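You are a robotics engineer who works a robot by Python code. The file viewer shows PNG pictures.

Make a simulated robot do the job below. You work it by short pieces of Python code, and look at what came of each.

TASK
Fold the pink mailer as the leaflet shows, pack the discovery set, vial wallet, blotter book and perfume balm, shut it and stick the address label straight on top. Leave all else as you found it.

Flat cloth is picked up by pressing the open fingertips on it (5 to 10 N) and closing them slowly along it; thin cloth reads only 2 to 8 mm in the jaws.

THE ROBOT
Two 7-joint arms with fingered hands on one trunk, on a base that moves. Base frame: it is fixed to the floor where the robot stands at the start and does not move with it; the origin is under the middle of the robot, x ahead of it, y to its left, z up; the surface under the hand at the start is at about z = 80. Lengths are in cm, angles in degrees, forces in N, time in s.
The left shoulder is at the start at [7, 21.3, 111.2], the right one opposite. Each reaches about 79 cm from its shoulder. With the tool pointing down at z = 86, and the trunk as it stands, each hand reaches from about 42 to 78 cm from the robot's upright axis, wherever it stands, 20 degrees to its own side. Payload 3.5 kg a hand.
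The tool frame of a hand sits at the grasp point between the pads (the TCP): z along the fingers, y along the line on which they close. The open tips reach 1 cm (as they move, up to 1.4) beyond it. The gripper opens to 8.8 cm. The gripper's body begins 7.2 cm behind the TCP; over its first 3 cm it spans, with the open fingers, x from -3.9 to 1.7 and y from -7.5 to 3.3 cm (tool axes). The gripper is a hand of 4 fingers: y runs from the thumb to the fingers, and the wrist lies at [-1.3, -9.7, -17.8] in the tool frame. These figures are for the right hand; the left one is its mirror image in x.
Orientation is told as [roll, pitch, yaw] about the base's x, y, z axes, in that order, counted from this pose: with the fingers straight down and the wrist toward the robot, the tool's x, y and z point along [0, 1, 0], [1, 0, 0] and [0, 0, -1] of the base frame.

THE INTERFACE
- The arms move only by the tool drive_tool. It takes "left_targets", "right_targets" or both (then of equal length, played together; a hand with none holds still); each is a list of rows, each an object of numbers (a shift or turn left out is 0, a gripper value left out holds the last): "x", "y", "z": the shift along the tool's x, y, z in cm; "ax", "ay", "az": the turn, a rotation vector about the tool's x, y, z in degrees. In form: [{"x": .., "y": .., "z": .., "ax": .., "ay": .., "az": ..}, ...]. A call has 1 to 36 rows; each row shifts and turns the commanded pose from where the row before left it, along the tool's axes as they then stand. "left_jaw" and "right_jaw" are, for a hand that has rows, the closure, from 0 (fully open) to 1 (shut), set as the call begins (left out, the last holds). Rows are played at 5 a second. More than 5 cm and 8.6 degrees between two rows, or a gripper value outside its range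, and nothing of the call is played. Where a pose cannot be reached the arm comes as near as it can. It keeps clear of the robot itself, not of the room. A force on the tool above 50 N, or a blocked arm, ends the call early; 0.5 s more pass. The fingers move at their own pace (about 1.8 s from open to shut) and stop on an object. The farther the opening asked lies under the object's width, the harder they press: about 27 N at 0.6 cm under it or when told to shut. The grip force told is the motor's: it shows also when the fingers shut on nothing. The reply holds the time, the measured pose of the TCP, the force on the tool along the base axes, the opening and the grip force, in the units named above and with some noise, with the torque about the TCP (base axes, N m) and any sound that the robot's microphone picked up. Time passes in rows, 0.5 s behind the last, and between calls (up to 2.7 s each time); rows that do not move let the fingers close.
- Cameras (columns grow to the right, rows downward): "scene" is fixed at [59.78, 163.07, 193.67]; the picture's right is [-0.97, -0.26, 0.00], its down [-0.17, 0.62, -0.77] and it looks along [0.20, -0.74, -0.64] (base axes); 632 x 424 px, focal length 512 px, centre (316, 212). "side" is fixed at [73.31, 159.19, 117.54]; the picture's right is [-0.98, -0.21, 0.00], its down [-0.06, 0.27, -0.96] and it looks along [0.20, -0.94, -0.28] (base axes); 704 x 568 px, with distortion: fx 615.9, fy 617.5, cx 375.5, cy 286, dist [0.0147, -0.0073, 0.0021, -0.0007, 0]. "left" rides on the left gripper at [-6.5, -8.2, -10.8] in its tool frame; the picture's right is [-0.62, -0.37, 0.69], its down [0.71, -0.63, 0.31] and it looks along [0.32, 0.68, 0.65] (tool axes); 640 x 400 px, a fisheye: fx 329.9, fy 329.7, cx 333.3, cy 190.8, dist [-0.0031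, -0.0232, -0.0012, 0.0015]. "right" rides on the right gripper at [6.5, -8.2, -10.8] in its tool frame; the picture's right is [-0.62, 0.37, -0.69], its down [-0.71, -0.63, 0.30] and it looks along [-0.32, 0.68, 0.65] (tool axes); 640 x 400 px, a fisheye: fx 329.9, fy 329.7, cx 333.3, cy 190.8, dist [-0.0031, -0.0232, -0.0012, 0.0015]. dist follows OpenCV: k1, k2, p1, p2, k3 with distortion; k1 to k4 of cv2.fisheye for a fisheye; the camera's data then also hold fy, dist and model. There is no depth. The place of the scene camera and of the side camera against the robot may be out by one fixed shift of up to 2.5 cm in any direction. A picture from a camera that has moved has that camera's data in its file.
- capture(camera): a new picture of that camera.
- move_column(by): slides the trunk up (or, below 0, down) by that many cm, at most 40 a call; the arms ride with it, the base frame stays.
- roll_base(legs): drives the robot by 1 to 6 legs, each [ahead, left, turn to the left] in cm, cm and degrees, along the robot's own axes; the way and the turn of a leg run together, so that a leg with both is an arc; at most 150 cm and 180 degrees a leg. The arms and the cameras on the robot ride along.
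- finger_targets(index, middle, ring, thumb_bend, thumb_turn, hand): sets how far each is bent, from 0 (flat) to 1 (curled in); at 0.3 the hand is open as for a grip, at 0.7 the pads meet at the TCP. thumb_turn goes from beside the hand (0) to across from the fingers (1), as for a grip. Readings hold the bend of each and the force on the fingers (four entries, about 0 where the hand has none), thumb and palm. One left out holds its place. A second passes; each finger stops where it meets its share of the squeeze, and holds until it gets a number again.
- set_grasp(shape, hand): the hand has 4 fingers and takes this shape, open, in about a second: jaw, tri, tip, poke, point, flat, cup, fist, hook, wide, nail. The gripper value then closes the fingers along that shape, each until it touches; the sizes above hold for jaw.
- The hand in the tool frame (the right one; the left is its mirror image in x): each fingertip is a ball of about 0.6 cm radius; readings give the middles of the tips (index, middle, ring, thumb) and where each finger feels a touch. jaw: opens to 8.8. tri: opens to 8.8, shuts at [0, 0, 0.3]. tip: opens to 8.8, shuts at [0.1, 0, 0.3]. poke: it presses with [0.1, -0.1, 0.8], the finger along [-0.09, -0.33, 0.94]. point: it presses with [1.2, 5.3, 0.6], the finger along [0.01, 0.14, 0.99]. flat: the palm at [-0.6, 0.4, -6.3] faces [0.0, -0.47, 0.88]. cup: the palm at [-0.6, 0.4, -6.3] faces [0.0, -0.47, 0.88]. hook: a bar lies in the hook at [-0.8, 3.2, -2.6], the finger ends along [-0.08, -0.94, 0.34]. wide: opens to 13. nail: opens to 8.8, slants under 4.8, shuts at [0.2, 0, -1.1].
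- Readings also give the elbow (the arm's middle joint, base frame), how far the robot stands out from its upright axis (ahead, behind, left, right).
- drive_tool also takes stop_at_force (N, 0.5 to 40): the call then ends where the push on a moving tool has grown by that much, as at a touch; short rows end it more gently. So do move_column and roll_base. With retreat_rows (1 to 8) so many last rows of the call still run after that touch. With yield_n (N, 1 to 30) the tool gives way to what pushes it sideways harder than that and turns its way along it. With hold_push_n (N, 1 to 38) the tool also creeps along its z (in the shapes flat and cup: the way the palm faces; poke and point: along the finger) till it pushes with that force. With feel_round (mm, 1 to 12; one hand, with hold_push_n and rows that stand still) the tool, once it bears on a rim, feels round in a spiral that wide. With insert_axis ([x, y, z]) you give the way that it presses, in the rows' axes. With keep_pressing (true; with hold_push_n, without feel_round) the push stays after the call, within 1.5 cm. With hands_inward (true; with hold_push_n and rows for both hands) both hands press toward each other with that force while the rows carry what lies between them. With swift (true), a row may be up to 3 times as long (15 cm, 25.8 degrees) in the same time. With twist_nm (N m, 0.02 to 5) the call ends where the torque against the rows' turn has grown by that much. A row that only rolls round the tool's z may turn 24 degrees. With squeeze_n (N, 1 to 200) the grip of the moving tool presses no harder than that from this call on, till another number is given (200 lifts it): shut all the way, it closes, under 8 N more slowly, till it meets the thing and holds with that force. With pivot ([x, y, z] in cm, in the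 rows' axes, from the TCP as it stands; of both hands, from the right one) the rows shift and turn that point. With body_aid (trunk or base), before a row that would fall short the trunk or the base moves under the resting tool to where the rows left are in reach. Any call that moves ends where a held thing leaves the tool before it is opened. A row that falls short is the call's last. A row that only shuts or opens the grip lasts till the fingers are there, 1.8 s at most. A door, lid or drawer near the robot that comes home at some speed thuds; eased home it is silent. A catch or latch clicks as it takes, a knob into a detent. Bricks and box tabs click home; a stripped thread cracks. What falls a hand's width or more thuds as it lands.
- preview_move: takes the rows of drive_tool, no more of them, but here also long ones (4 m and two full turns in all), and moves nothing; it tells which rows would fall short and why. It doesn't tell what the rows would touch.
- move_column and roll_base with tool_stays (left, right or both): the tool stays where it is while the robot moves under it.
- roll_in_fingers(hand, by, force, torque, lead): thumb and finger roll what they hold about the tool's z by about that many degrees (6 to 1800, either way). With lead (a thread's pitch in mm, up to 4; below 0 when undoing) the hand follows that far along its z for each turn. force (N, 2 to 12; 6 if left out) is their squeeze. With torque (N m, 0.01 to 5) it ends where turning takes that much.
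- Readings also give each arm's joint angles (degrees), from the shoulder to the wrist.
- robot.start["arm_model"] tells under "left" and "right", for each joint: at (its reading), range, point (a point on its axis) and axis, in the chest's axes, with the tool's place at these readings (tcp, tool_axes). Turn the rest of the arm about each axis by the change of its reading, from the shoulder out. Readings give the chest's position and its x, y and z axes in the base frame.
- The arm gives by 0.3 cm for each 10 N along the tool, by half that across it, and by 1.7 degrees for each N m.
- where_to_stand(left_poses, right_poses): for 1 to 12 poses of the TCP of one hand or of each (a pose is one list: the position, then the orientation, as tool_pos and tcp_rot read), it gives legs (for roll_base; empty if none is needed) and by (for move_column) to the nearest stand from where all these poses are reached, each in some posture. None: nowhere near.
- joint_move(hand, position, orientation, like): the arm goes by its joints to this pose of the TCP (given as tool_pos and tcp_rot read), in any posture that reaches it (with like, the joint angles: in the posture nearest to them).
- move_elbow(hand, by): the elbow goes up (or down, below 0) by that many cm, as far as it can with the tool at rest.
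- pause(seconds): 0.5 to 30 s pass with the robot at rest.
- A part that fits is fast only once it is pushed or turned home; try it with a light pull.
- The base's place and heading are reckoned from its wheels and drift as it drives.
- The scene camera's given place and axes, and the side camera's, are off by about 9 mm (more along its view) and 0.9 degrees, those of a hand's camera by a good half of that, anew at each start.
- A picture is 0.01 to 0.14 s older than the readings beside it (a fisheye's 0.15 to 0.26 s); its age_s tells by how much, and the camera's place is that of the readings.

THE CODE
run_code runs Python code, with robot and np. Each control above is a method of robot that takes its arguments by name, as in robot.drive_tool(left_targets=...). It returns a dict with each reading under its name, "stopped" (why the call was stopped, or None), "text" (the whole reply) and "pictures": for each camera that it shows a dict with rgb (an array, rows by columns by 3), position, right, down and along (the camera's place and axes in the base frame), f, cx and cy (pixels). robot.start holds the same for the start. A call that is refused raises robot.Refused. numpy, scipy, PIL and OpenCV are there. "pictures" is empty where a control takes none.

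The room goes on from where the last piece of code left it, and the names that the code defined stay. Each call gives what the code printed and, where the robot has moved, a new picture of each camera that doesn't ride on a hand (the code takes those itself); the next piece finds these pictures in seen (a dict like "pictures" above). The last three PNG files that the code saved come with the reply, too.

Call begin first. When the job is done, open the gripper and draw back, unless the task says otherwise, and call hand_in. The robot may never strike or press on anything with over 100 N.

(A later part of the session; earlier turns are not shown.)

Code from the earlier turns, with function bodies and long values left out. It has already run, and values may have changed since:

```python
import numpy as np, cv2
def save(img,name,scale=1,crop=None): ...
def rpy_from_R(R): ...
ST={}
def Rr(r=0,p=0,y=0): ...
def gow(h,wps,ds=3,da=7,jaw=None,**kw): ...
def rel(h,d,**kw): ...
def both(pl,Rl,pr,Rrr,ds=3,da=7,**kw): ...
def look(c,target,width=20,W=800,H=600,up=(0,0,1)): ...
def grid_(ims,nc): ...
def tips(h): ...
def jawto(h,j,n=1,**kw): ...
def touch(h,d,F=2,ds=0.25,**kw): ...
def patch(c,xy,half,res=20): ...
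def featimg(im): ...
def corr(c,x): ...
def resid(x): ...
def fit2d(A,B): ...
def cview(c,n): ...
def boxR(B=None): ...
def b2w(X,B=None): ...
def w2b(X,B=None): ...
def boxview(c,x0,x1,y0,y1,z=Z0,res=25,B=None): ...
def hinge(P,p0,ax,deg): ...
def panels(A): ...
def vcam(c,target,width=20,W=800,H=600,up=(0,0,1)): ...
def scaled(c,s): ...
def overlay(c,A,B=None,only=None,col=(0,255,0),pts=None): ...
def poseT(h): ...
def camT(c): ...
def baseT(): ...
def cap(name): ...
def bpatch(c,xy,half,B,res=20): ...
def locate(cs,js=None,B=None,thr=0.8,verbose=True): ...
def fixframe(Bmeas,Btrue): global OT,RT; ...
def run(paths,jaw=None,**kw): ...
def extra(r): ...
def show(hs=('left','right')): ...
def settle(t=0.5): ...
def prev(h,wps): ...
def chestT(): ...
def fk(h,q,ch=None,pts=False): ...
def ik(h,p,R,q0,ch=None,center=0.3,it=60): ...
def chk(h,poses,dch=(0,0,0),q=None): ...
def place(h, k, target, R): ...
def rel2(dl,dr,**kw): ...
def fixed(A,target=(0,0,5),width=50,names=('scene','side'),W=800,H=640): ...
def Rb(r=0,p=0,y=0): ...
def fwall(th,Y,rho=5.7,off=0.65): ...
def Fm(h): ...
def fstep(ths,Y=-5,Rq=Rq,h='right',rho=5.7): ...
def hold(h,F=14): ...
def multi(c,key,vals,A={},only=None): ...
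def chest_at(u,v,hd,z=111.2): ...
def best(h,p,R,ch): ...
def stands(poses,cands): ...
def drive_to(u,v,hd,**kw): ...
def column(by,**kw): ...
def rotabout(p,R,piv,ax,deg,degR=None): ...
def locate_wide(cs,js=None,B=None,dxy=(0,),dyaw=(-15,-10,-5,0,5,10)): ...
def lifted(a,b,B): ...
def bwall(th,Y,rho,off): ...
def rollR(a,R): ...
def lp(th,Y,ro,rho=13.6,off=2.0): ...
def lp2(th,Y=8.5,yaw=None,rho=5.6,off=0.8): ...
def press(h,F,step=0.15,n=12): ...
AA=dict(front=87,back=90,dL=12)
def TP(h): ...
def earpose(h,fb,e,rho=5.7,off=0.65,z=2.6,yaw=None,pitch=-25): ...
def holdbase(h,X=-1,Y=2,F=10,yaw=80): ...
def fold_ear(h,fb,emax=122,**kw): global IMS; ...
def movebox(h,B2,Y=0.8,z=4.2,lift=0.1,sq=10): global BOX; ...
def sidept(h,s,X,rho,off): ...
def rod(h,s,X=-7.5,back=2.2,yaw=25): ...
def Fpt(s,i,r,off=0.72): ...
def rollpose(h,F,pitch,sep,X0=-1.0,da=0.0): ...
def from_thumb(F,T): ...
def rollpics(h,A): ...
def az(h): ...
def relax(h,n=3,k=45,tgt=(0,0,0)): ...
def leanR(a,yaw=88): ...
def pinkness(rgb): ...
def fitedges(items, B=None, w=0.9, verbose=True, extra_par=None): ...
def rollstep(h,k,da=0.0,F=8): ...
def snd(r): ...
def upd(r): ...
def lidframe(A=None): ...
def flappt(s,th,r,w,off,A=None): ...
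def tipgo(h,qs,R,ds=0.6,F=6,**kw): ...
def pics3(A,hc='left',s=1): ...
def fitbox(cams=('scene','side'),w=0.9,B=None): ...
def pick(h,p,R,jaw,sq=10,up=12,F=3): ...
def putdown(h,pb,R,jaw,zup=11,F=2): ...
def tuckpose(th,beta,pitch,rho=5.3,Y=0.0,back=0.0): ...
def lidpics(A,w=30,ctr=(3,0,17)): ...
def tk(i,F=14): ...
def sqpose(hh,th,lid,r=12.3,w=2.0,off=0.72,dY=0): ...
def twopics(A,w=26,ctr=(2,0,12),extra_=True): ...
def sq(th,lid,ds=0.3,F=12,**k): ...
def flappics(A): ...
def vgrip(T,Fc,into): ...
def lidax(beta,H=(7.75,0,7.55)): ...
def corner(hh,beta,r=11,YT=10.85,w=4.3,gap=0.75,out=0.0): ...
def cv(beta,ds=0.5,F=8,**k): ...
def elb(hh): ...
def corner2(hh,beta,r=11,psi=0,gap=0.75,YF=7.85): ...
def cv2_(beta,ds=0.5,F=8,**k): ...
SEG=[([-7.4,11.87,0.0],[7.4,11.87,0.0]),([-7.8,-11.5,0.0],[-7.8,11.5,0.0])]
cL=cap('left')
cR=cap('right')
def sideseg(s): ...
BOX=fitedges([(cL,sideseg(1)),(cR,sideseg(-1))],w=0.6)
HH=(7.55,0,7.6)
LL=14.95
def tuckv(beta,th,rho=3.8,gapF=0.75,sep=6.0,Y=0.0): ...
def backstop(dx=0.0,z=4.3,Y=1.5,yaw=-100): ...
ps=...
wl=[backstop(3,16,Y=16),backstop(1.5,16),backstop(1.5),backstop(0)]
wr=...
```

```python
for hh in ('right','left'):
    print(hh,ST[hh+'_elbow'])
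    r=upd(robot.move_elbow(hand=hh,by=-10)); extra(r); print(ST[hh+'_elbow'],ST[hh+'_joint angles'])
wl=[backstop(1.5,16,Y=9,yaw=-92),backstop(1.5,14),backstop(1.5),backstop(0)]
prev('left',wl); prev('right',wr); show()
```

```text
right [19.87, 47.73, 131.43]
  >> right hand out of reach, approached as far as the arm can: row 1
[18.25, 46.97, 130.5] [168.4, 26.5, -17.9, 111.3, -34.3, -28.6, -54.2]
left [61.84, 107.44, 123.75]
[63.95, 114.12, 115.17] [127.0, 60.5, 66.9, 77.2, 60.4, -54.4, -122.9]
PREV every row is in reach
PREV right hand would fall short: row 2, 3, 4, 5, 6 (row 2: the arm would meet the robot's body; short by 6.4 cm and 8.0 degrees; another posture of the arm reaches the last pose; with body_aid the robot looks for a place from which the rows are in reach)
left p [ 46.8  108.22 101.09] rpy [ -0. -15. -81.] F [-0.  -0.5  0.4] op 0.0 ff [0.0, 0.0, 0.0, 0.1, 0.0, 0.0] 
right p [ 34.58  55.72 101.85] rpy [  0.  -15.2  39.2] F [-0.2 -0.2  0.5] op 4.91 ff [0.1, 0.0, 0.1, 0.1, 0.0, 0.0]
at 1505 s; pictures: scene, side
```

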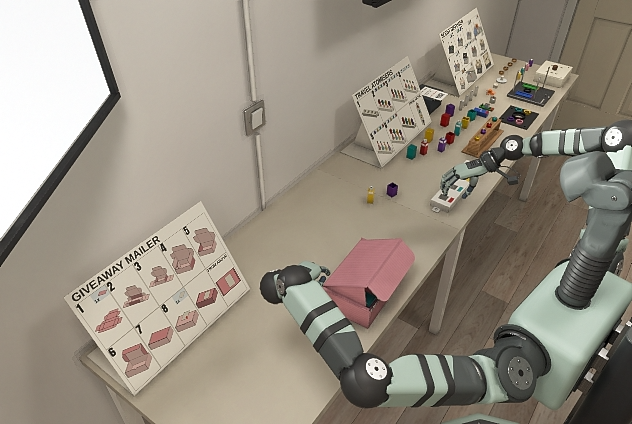

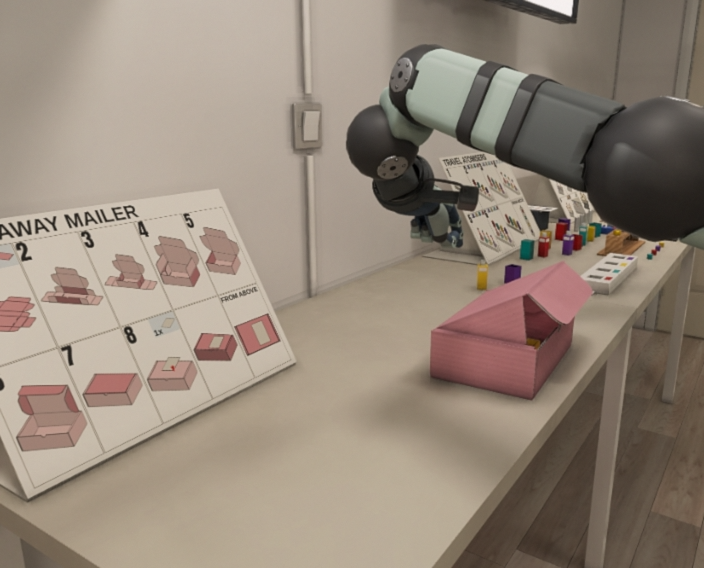

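```python
gow('right',[(np.array([47,57,98.]),Rr(0,-15,45))]); show(['right'])
r=upd(robot.move_elbow(hand='right',by=-10)); extra(r); print(ST['right_elbow'],ST['right_joint angles'])
wr=[(b2w([-6,-18,22]),Rb(0,-10,25))]+wr
prev('right',wr)
```

```text
right p [47.03 56.95 98.18] rpy [  0.3 -15.1  45.1] F [0.7 0.8 0.1] op 4.91 ff [0.0, 0.0, 0.0, 0.0, 0.1, 0.0] 
[24.62, 35.22, 114.1] [116.1, 50.1, 71.9, 78.5, 40.9, -33.2, -95.6]
PREV every row is in reach
at 1509 s; pictures: scene, side
```

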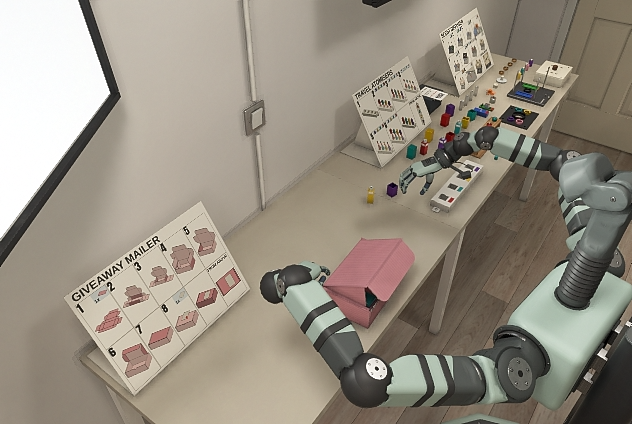

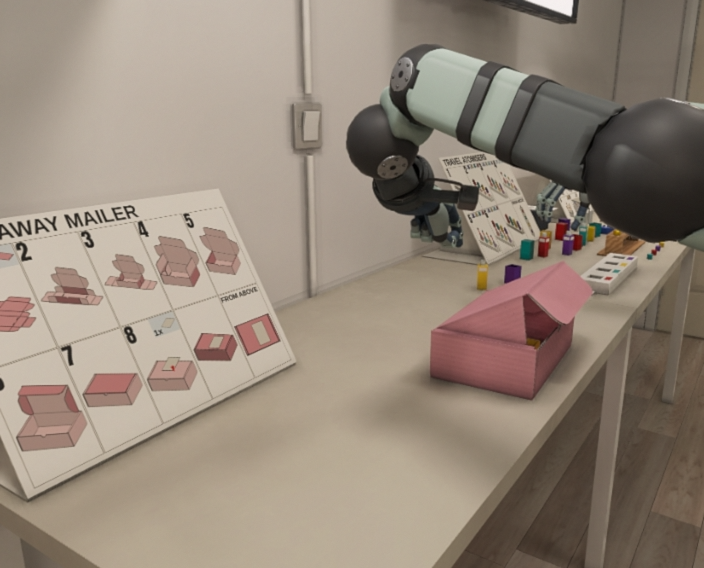

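```python
gow('right',[(b2w([0,-26,17]),Rb(0,-25,70))]); settle()
cL=cap('left'); cR=cap('right')
Bm=fitedges([(cL,sideseg(1)),(cR,sideseg(-1))],w=0.9)
i0=np.hstack([overlay(vcam(cL,b2w([-2,10,7]),30,600,500),AA,B=Bm),overlay(vcam(cR,b2w([-2,-10,7]),30,600,500),AA,B=Bm)])
if np.abs(Bm-BOX).max()<1.5:
    fixframe(Bm,BOX)
    gow('left',[backstop(1.5,16,Y=9,yaw=-92),backstop(1.8,13)],ds=2); gow('left',[backstop(1.8),backstop(0.5)],ds=1,stop_at_force=2); settle(); show(['left']); print(w2b(tips('left')).round(2))
    i1=np.hstack([overlay(vcam(cap('left'),b2w([7,2,6]),16,600,500),AA),overlay(vcam(cap('right'),b2w([3,-4,7]),24,600,500),AA)])
    save(np.vstack([i0,i1]),'a.png',1.3)
else: save(i0,'a.png')
```

```text
fit [45.9  85.17  3.99] n 60 med 0.043
frame fixed by [ 0.01  0.01 -0.21]
left p [56.41 92.41 84.34] rpy [ -0.1   0.  -96.2] Fm [-0.   0.1 -0.5] op 0.0 ff [0.0, 0.0, 0.0, 0.0, 0.0, 0.1] 
[[ 8.89  1.56  4.36]
 [11.87  6.94  9.15]
 [13.16  6.95  9.64]
 [ 9.06  4.18  6.59]]
at 1519 s; pictures: scene, side, a.png
```

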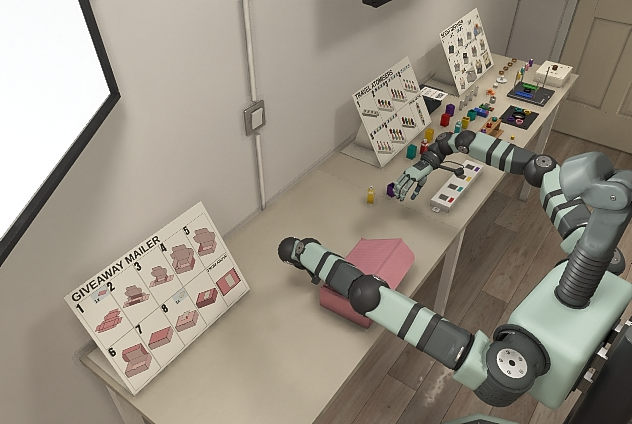

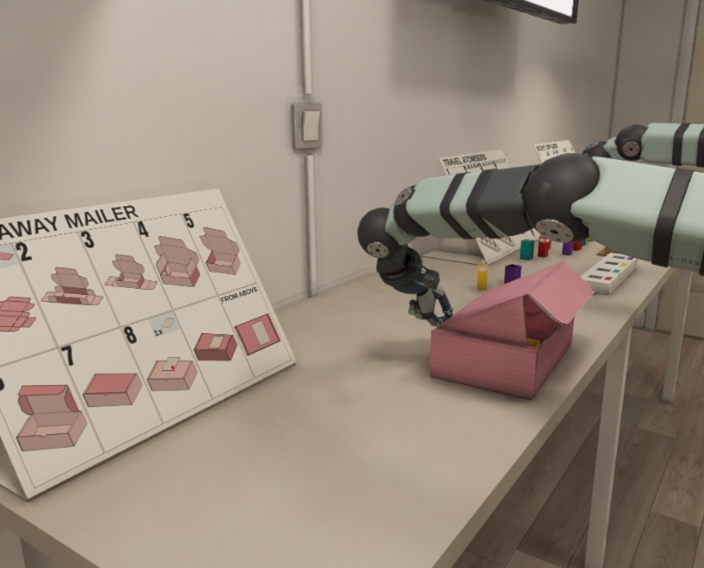

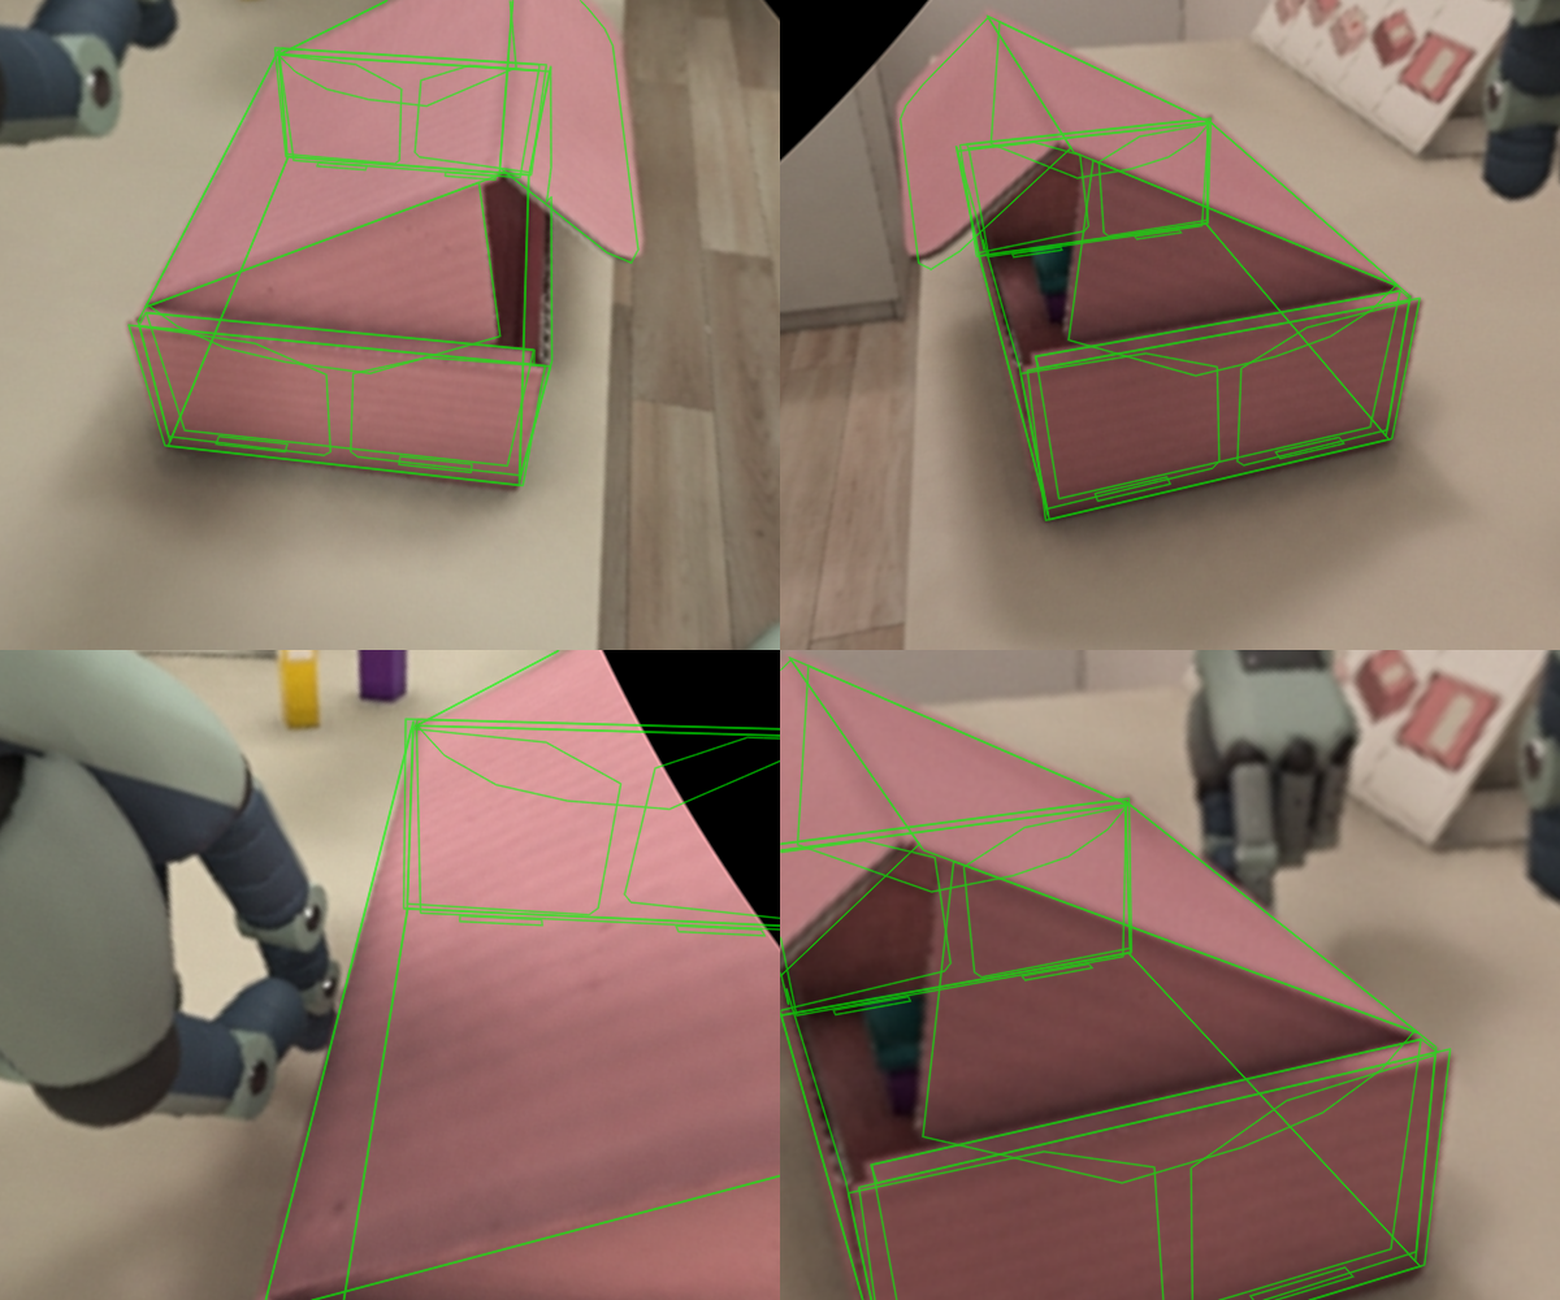

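```python
gow('left',[backstop(0.5,6.2),backstop(0.1,6.2)],ds=0.4,stop_at_force=2); settle(); show(['left']); print(w2b(tips('left')[0]).round(2))
def tv(beta,th,F=10,ds=0.4,**k):
    k={'Y':1.2,'gapF':1.6,**k}; p,R,j,T,Fc,s=tuckv(beta,th,**k)
    r=gow('right',[(p,R)],ds=ds,da=2,stop_at_force=F); settle()
    t=w2b(tips('right')); print((beta,th),'thumb',t[3].round(2),'want',T.round(2),'mid',t[1].round(2),'F',(boxR().T@Fm('right')).round(1),'ff',ST['right_finger forces'][:5],'| back F',(boxR().T@Fm('left')).round(1)); return r
p,R,j=tuckv(60,56,Y=1.2,gapF=1.8)[:3]
gow('right',[(b2w([-6,-16,22]),Rb(0,-10,25)),(p+[0,0,6],R)],jaw=j); gow('right',[(p,R)],ds=1,stop_at_force=2)
tv(61,68); tv(60,80); tv(59,90)
def tpics(A):
    return np.hstack([overlay(vcam(cap('side'),b2w([-5,6,10]),17,700,640),A,only=['lid','tuck','front']),overlay(vcam(cap('right'),b2w([-7,4,9]),20,700,640),A,only=['lid','tuck','front']),overlay(vcam(cap('left'),b2w([2,4,9]),24,400,640),A,only=['lid','tuck','back'])])
save(tpics({**AA,'lid':58,'tuck':90}),'a.png')
```

```text
left p [56.02 92.32 86.07] rpy [  0.5   0.1 -96.3] Fm [ 0.1 -0.1  0.1] op 0.0 ff [0.0, 0.1, 0.0, 0.0, 0.1, 0.0] 
[8.5  1.5  6.07]
(61, 68) thumb [-8.99  1.07 12.99] want [-8.93  1.2  13.02] mid [-3.59  0.18 15.53] F [-0.4 -0.2  0.6] ff [0.0, 0.1, 0.0, 0.0, 0.1] | back F [ 0.1 -0.1  0. ]
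(60, 80) thumb [-8.3  1.3 12.5] want [-8.39  1.2  12.63] mid [-3.09  0.44 15.54] F [-1.3  0.1  0.7] ff [0.0, 0.0, 0.1, 0.0, 1.2] | back F [-0.  -0.1 -0. ]
(59, 90) thumb [-7.86  1.2  12.47] want [-7.84  1.2  12.41] mid [-2.88  0.3  15.58] F [-1.7 -0.1  0.5] ff [0.0, 0.0, 0.1, 0.0, 1.3] | back F [ 1.1  0.7 -0. ]
at 1533 s; pictures: scene, side, a.png
```

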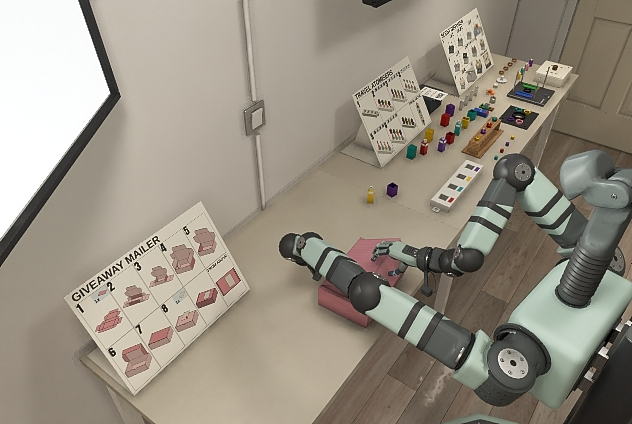

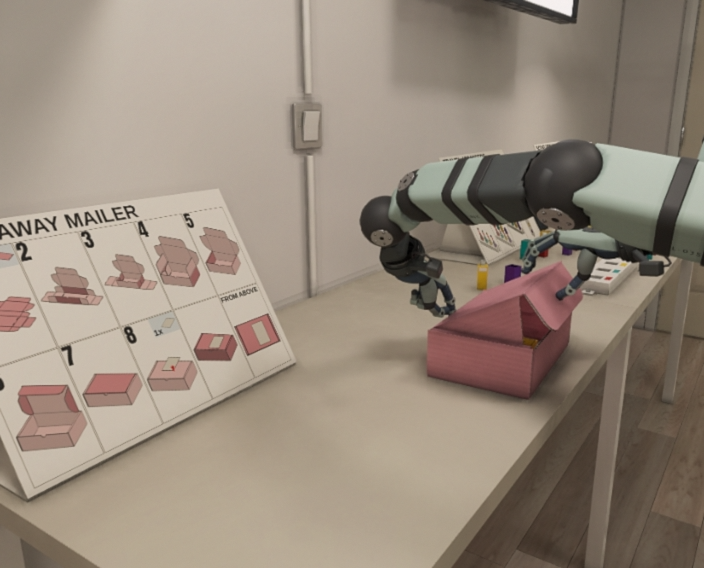

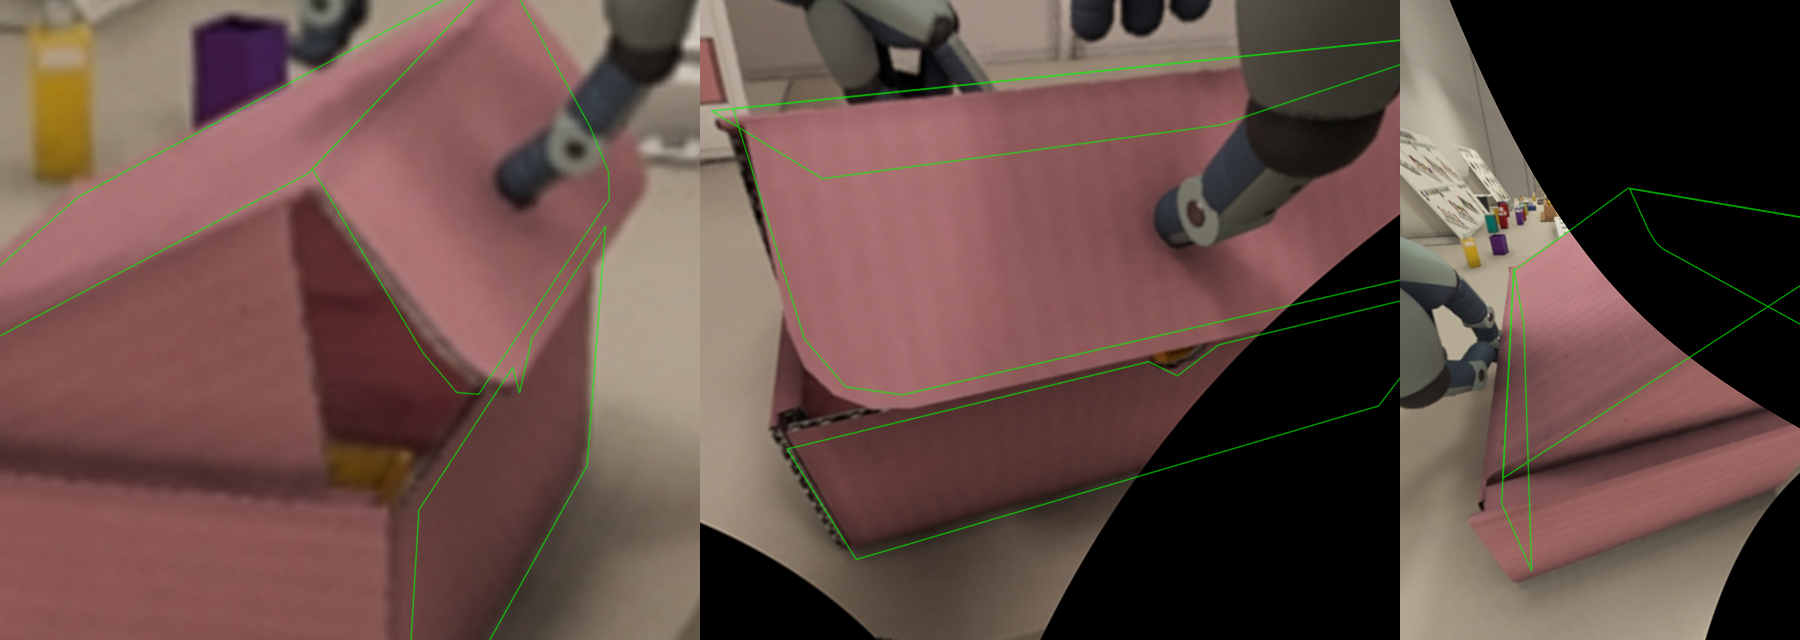

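```python
BOX=fitedges([(cap('side'),SEG[:1]+[([7.8,11.85,0.5],[7.8,11.85,7.2]),([-7.8,-11.5,0.1],[-7.8,11.5,0.1])])],B=BOX+[0.5,0,0])
tv(58,90); tv(57,98); tv(57,103)
save(tpics({**AA,'lid':58,'tuck':100}),'a.png')
```

```text
fit [46.26 85.08  3.34] n 62 med 0.019
(58, 90) thumb [-7.87  1.23 12.73] want [-7.75  1.2  12.68] mid [-2.76  0.26 15.97] F [-2.8  0.3  0.8] ff [0.0, 0.0, 0.1, 0.0, 2.9] | back F [ 2.2  0.2 -0.5]
(57, 98) thumb [-7.33  1.08 12.47] want [-7.25  1.2  12.6 ] mid [-2.3   0.21 15.64] F [-4.   0.6  2.4] ff [0.1, 0.0, 0.1, 0.0, 4.3] | back F [ 2.4 -0.3  0.3]
(57, 103) thumb [-7.02  1.08 12.31] want [-6.96  1.2  12.42] mid [-1.93  0.35 15.57] F [-4.1  0.1  1.7] ff [0.1, 0.0, 0.0, 0.1, 4.7] | back F [ 3.3  0.3 -0.2]
at 1538 s; pictures: scene, side, a.png
```

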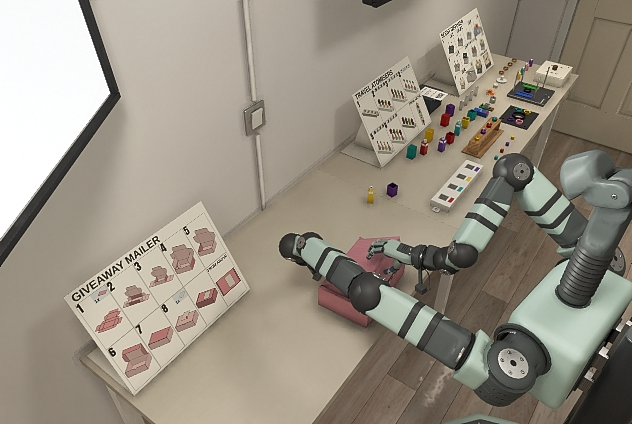

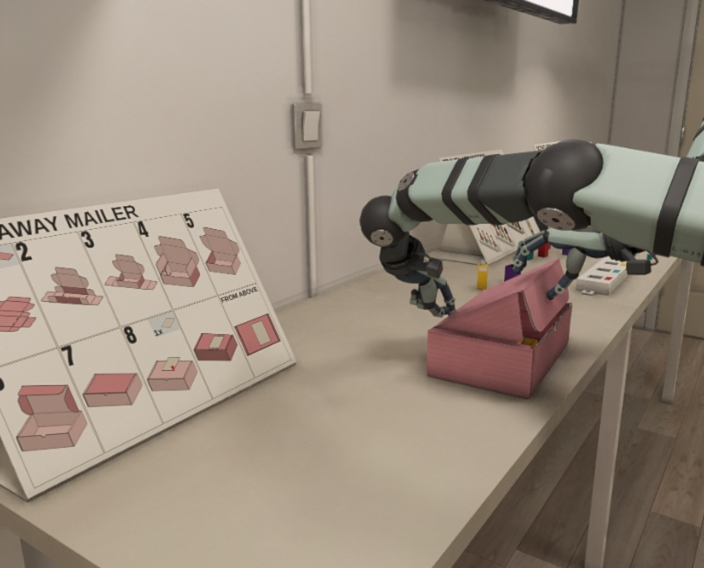

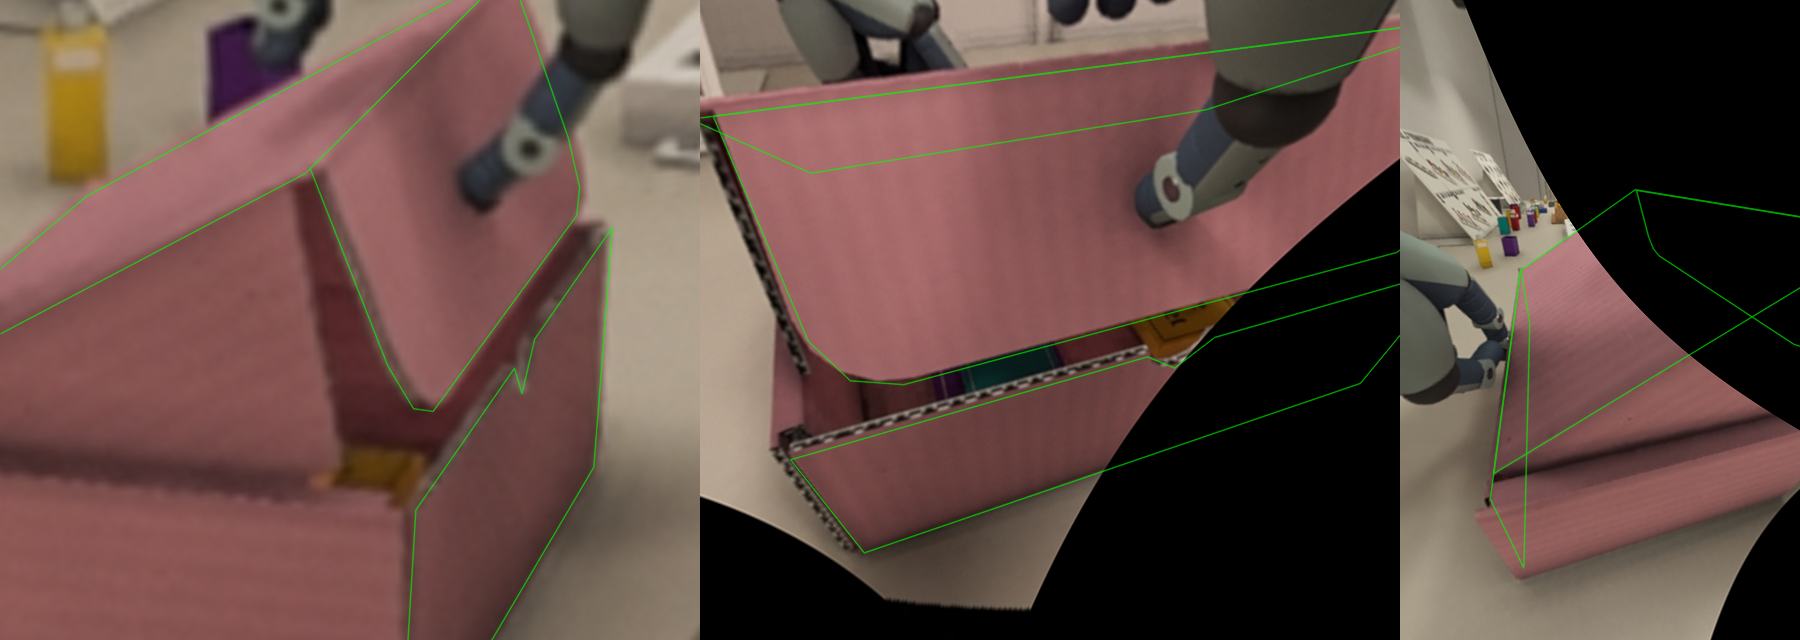

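```python
tv(58,108,gapF=1.0); tv(62,108,gapF=0.7,F=4)
i1=tpics({**AA,'lid':61,'tuck':104})
tv(66,108,gapF=0.7,F=4)
save(np.vstack([i1,tpics({**AA,'lid':65,'tuck':104})])[:,:1400],'a.png')
```

```text
(58, 108) thumb [-6.73  1.19 11.94] want [-6.75  1.2  12.01] mid [-1.08  0.31 14.17] F [-4.2 -0.8  2. ] ff [0.2, 0.0, 0.0, 0.1, 4.7] | back F [ 3.2  0.3 -0.5]
(62, 108) thumb [-7.06  1.21 10.87] want [-7.02  1.2  11.  ] mid [-1.51  0.32 13.  ] F [-3.  -0.5  2.2] ff [0.0, 0.0, 0.1, 0.0, 3.1] | back F [ 2.7  0.5 -0.2]
(66, 108) thumb [-7.21  1.21  9.98] want [-7.22  1.2   9.98] mid [-1.78  0.31 12.54] F [-3.1 -1.   1.6] ff [0.0, 0.0, 0.0, 0.0, 3.3] | back F [ 3.2  0.5 -0. ]
at 1543 s; pictures: scene, side, a.png
```

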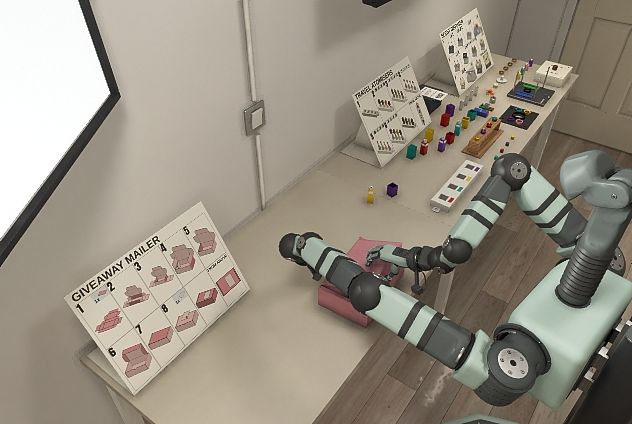

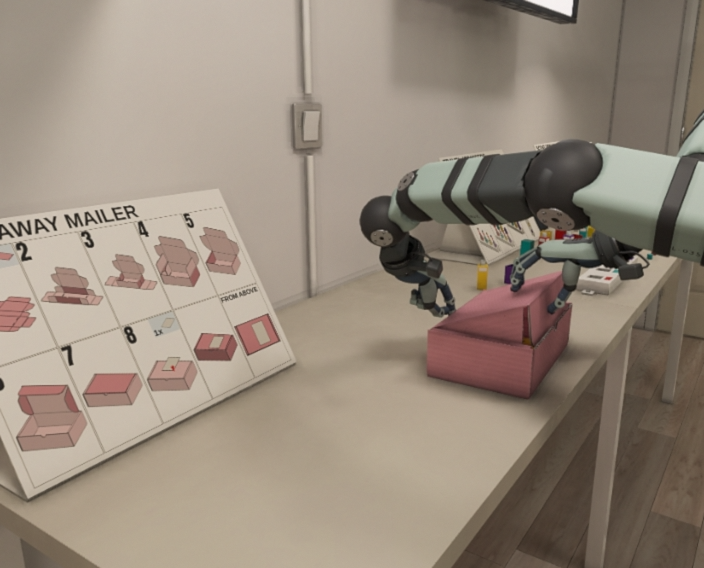

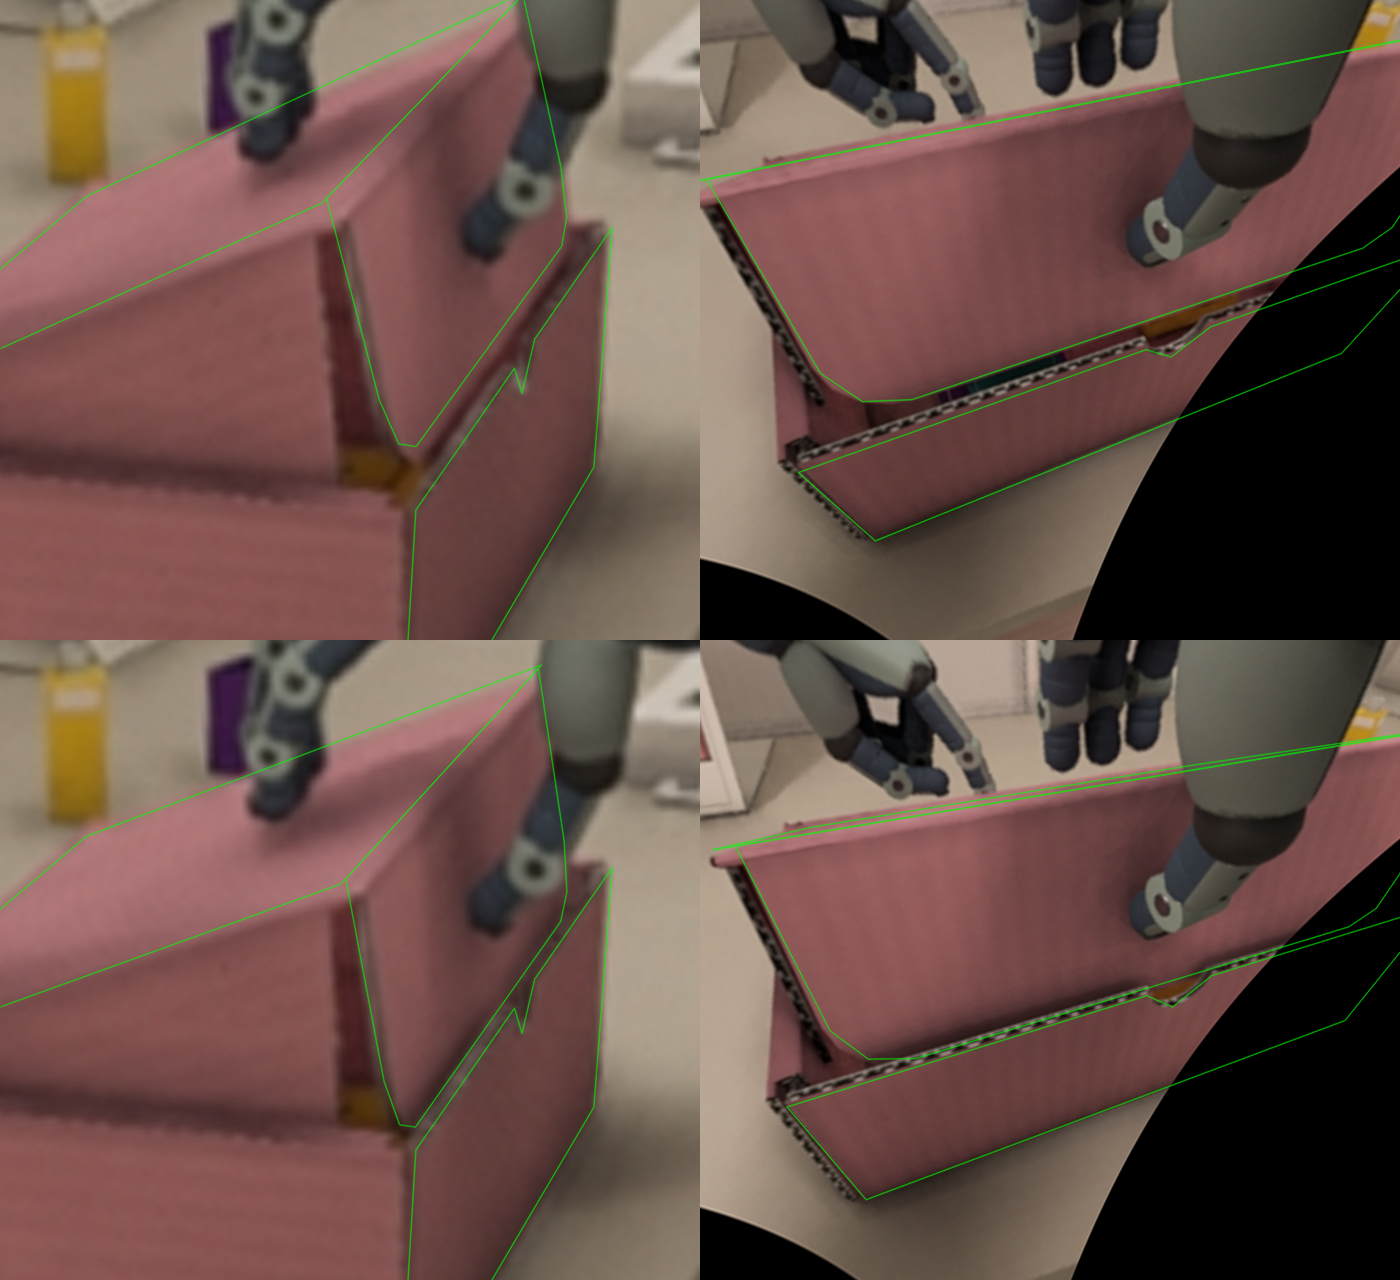

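```python
tv(71,108,gapF=0.6,F=5)
def lidpush(beta,r=10.8,a=0,gap=0.7,Y=1.2,sep=6.0,F=10,ds=0.3):
    H,er,ni=lidax(beta,HH); Fc=H+r*er-gap*ni+[0,Y,0]; a=np.radians(a)
    T=Fc+sep*np.array([-np.cos(a),0,-np.sin(a)]); p,R,j=vgrip(T,Fc,np.array([0.2,0,-1.]))
    r_=gow('right',[(p,R)],ds=ds,da=2,stop_at_force=F); settle()
    t=w2b(tips('right')); print(beta,'mid',t[1].round(2),'want',Fc.round(2),'thumb',t[3].round(1),'F',(boxR().T@Fm('right')).round(1),'ff',ST['right_finger forces'][:5],'| back F',(boxR().T@Fm('left')).round(1)); return r_
lidpush(72,a=15,gap=0.6); lidpush(74,a=0,gap=0.6); lidpush(80,a=-3); lidpush(86,a=-5)
save(tpics({**AA,'lid':85,'tuck':92})[:,:1400],'a.png')
```

```text
(71, 108) thumb [-7.29  1.19  8.73] want [-7.37  1.2   8.68] mid [-2.16  0.29 11.58] F [-3.4 -0.3  1.8] ff [0.1, 0.0, 0.1, 0.1, 3.4] | back F [ 3.   0.9 -0.1]
72 mid [-2.33  0.24 11.42] want [-2.54  1.2  11.51] thumb [-8.3  1.1  9.8] F [ 1.3 -0.7  2.5] ff [0.4, 2.4, 0.0, 0.1, 0.0] | back F [-0.2  0.3  0.2]
74 mid [-2.67  0.3  11.14] want [-2.67  1.2  11.15] thumb [-8.7  1.1 11.1] F [1.3 0.2 1.9] ff [0.1, 1.4, 0.0, 0.0, 0.0] | back F [0.2 0.2 0.1]
80 mid [-3.09  0.45 10.06] want [-2.96  1.2  10.16] thumb [-9.1  1.3 10.3] F [ 0.9 -0.3  2. ] ff [0.0, 2.0, 0.0, 0.0, 0.0] | back F [ 0. -0. -0.]
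86 mid [-3.32  0.26  8.84] want [-3.17  1.2   9.05] thumb [-9.2  1.1  9.5] F [0.2 0.7 1.9] ff [0.0, 1.1, 0.1, 0.1, 0.0] | back F [ 0.1 -0.5 -0. ]
at 1554 s; pictures: scene, side, a.png
```

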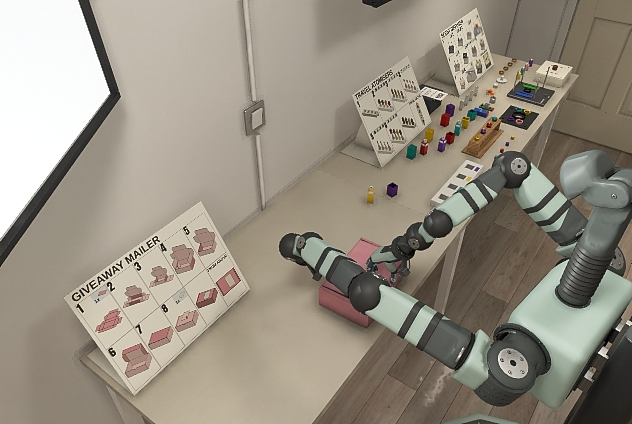

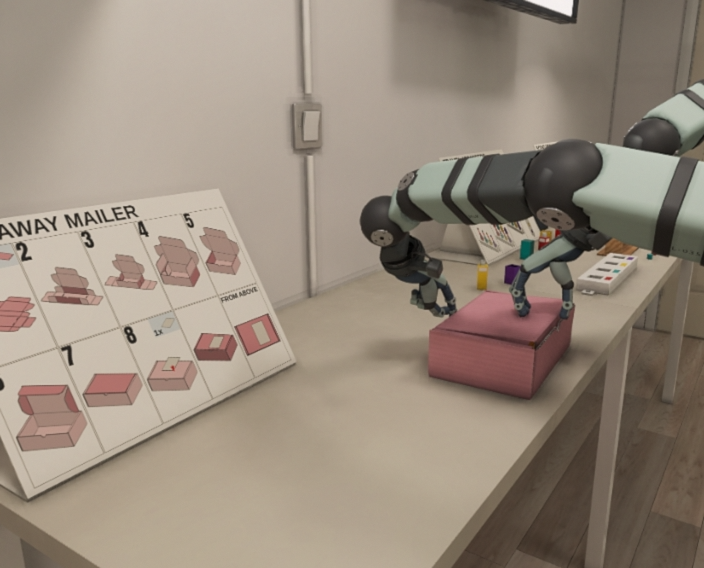

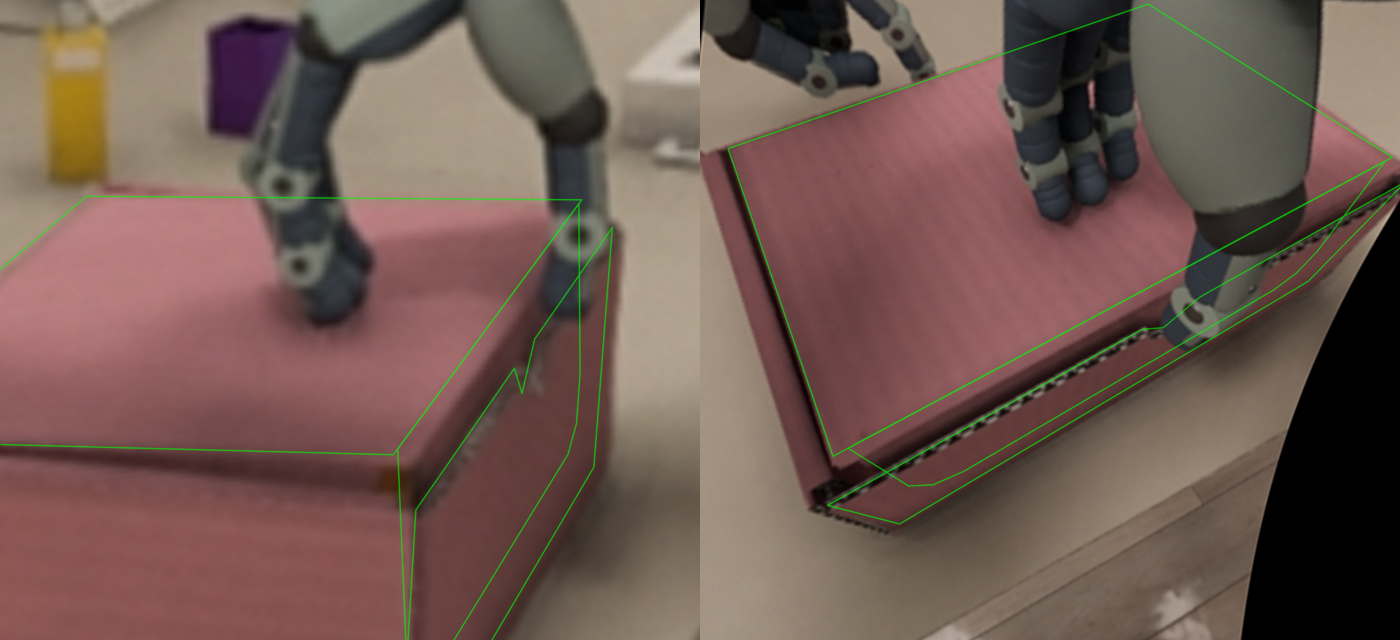

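```python
lidpush(89,a=-6,F=4,ds=0.15); lidpush(91,a=-6,F=4,ds=0.15)
i1=tpics({**AA,'lid':89,'tuck':90})[:,:1400]
rel('right',[0,0,2],ds=0.4); settle(2); rel('right',[0,0,4],ds=2); settle(2)
save(np.vstack([i1,tpics({**AA,'lid':89,'tuck':90})[:,:1400]]),'a.png')
```

```text
89 mid [-3.28  0.3   8.56] want [-3.24  1.2   8.49] thumb [-9.3  1.2  9.1] F [-0.5 -0.5  0.7] ff [0.3, 0.6, 0.0, 0.0, 0.0] | back F [-0.2 -0.2 -0.2]
  HEARD 1556.5 click, click
  >> heard: click, click
91 mid [-3.26  0.29  7.99] want [-3.26  1.2   8.11] thumb [-9.3  1.2  8.6] F [-0.2  0.4  2.2] ff [1.6, 0.5, 0.0, 0.1, 0.1] | back F [ 0.4 -0.1 -0.4]
at 1563 s; pictures: scene, side, a.png
```

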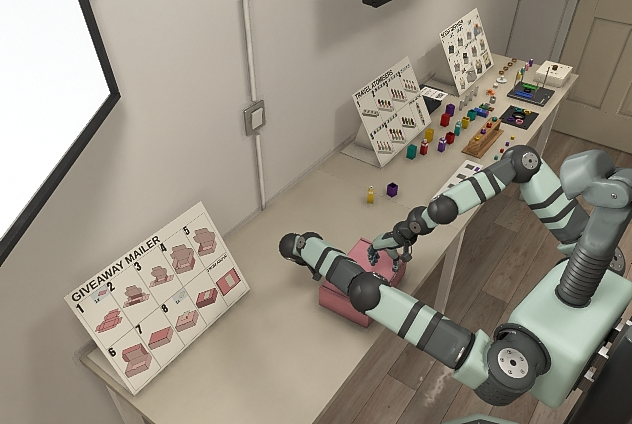

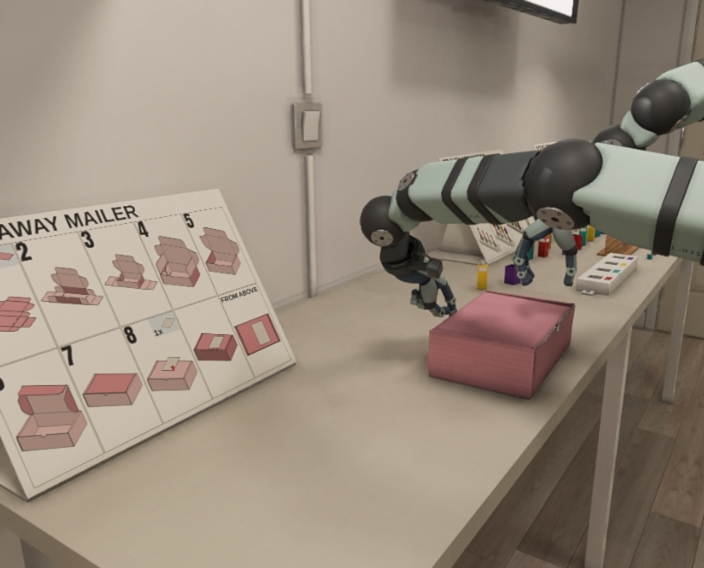

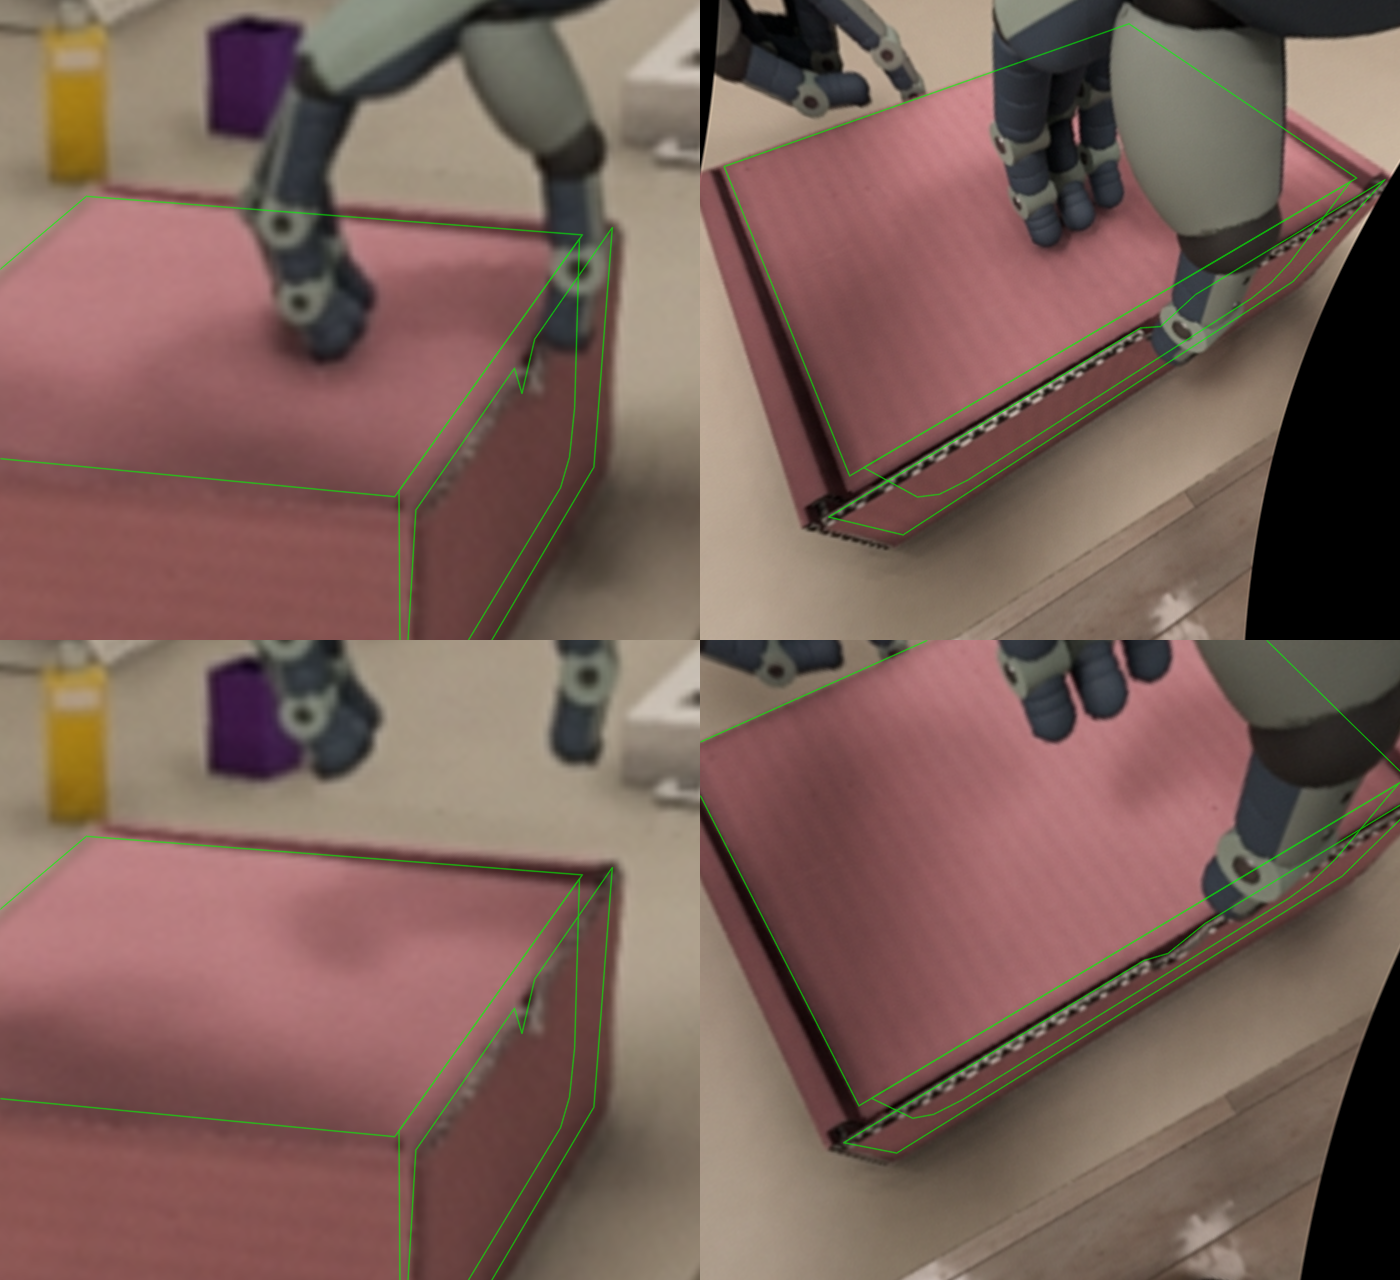

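```python
AA.update(lid=90,tuck=90,back=90)
gow('left',[backstop(1.5,6.5),backstop(1.5,16),(b2w([-2,28,22]),Rb(0,0,-50))],ds=2.5)
gow('right',[(b2w([-8,-22,22]),Rb(0,0,25))]); upd(robot.set_grasp(shape='jaw',hand='left')); settle()
BOX=fitedges([(cap('scene'),SEG+[([-7.4,-11.9,7.55],[7.4,-11.9,7.55])]),(cap('side'),SEG)])
cS=cap('side'); cC=cap('scene')
save(np.hstack([look(cS,[80,-30,86],40,800,600),look(cC,[80,-30,84],45,800,600)]),'a.png')
save(twopics(AA,w=32,ctr=(0,0,6)),'b.png')
```

```text
>> left hand out of reach, approached as far as the arm can: row 5 (row 5: the arm would meet the robot's body; short by 0.5 cm and 0.0 degrees)
fit [46.08 85.15  3.41] n 107 med 0.052
at 1569 s; pictures: scene, side, a.png, b.png
```

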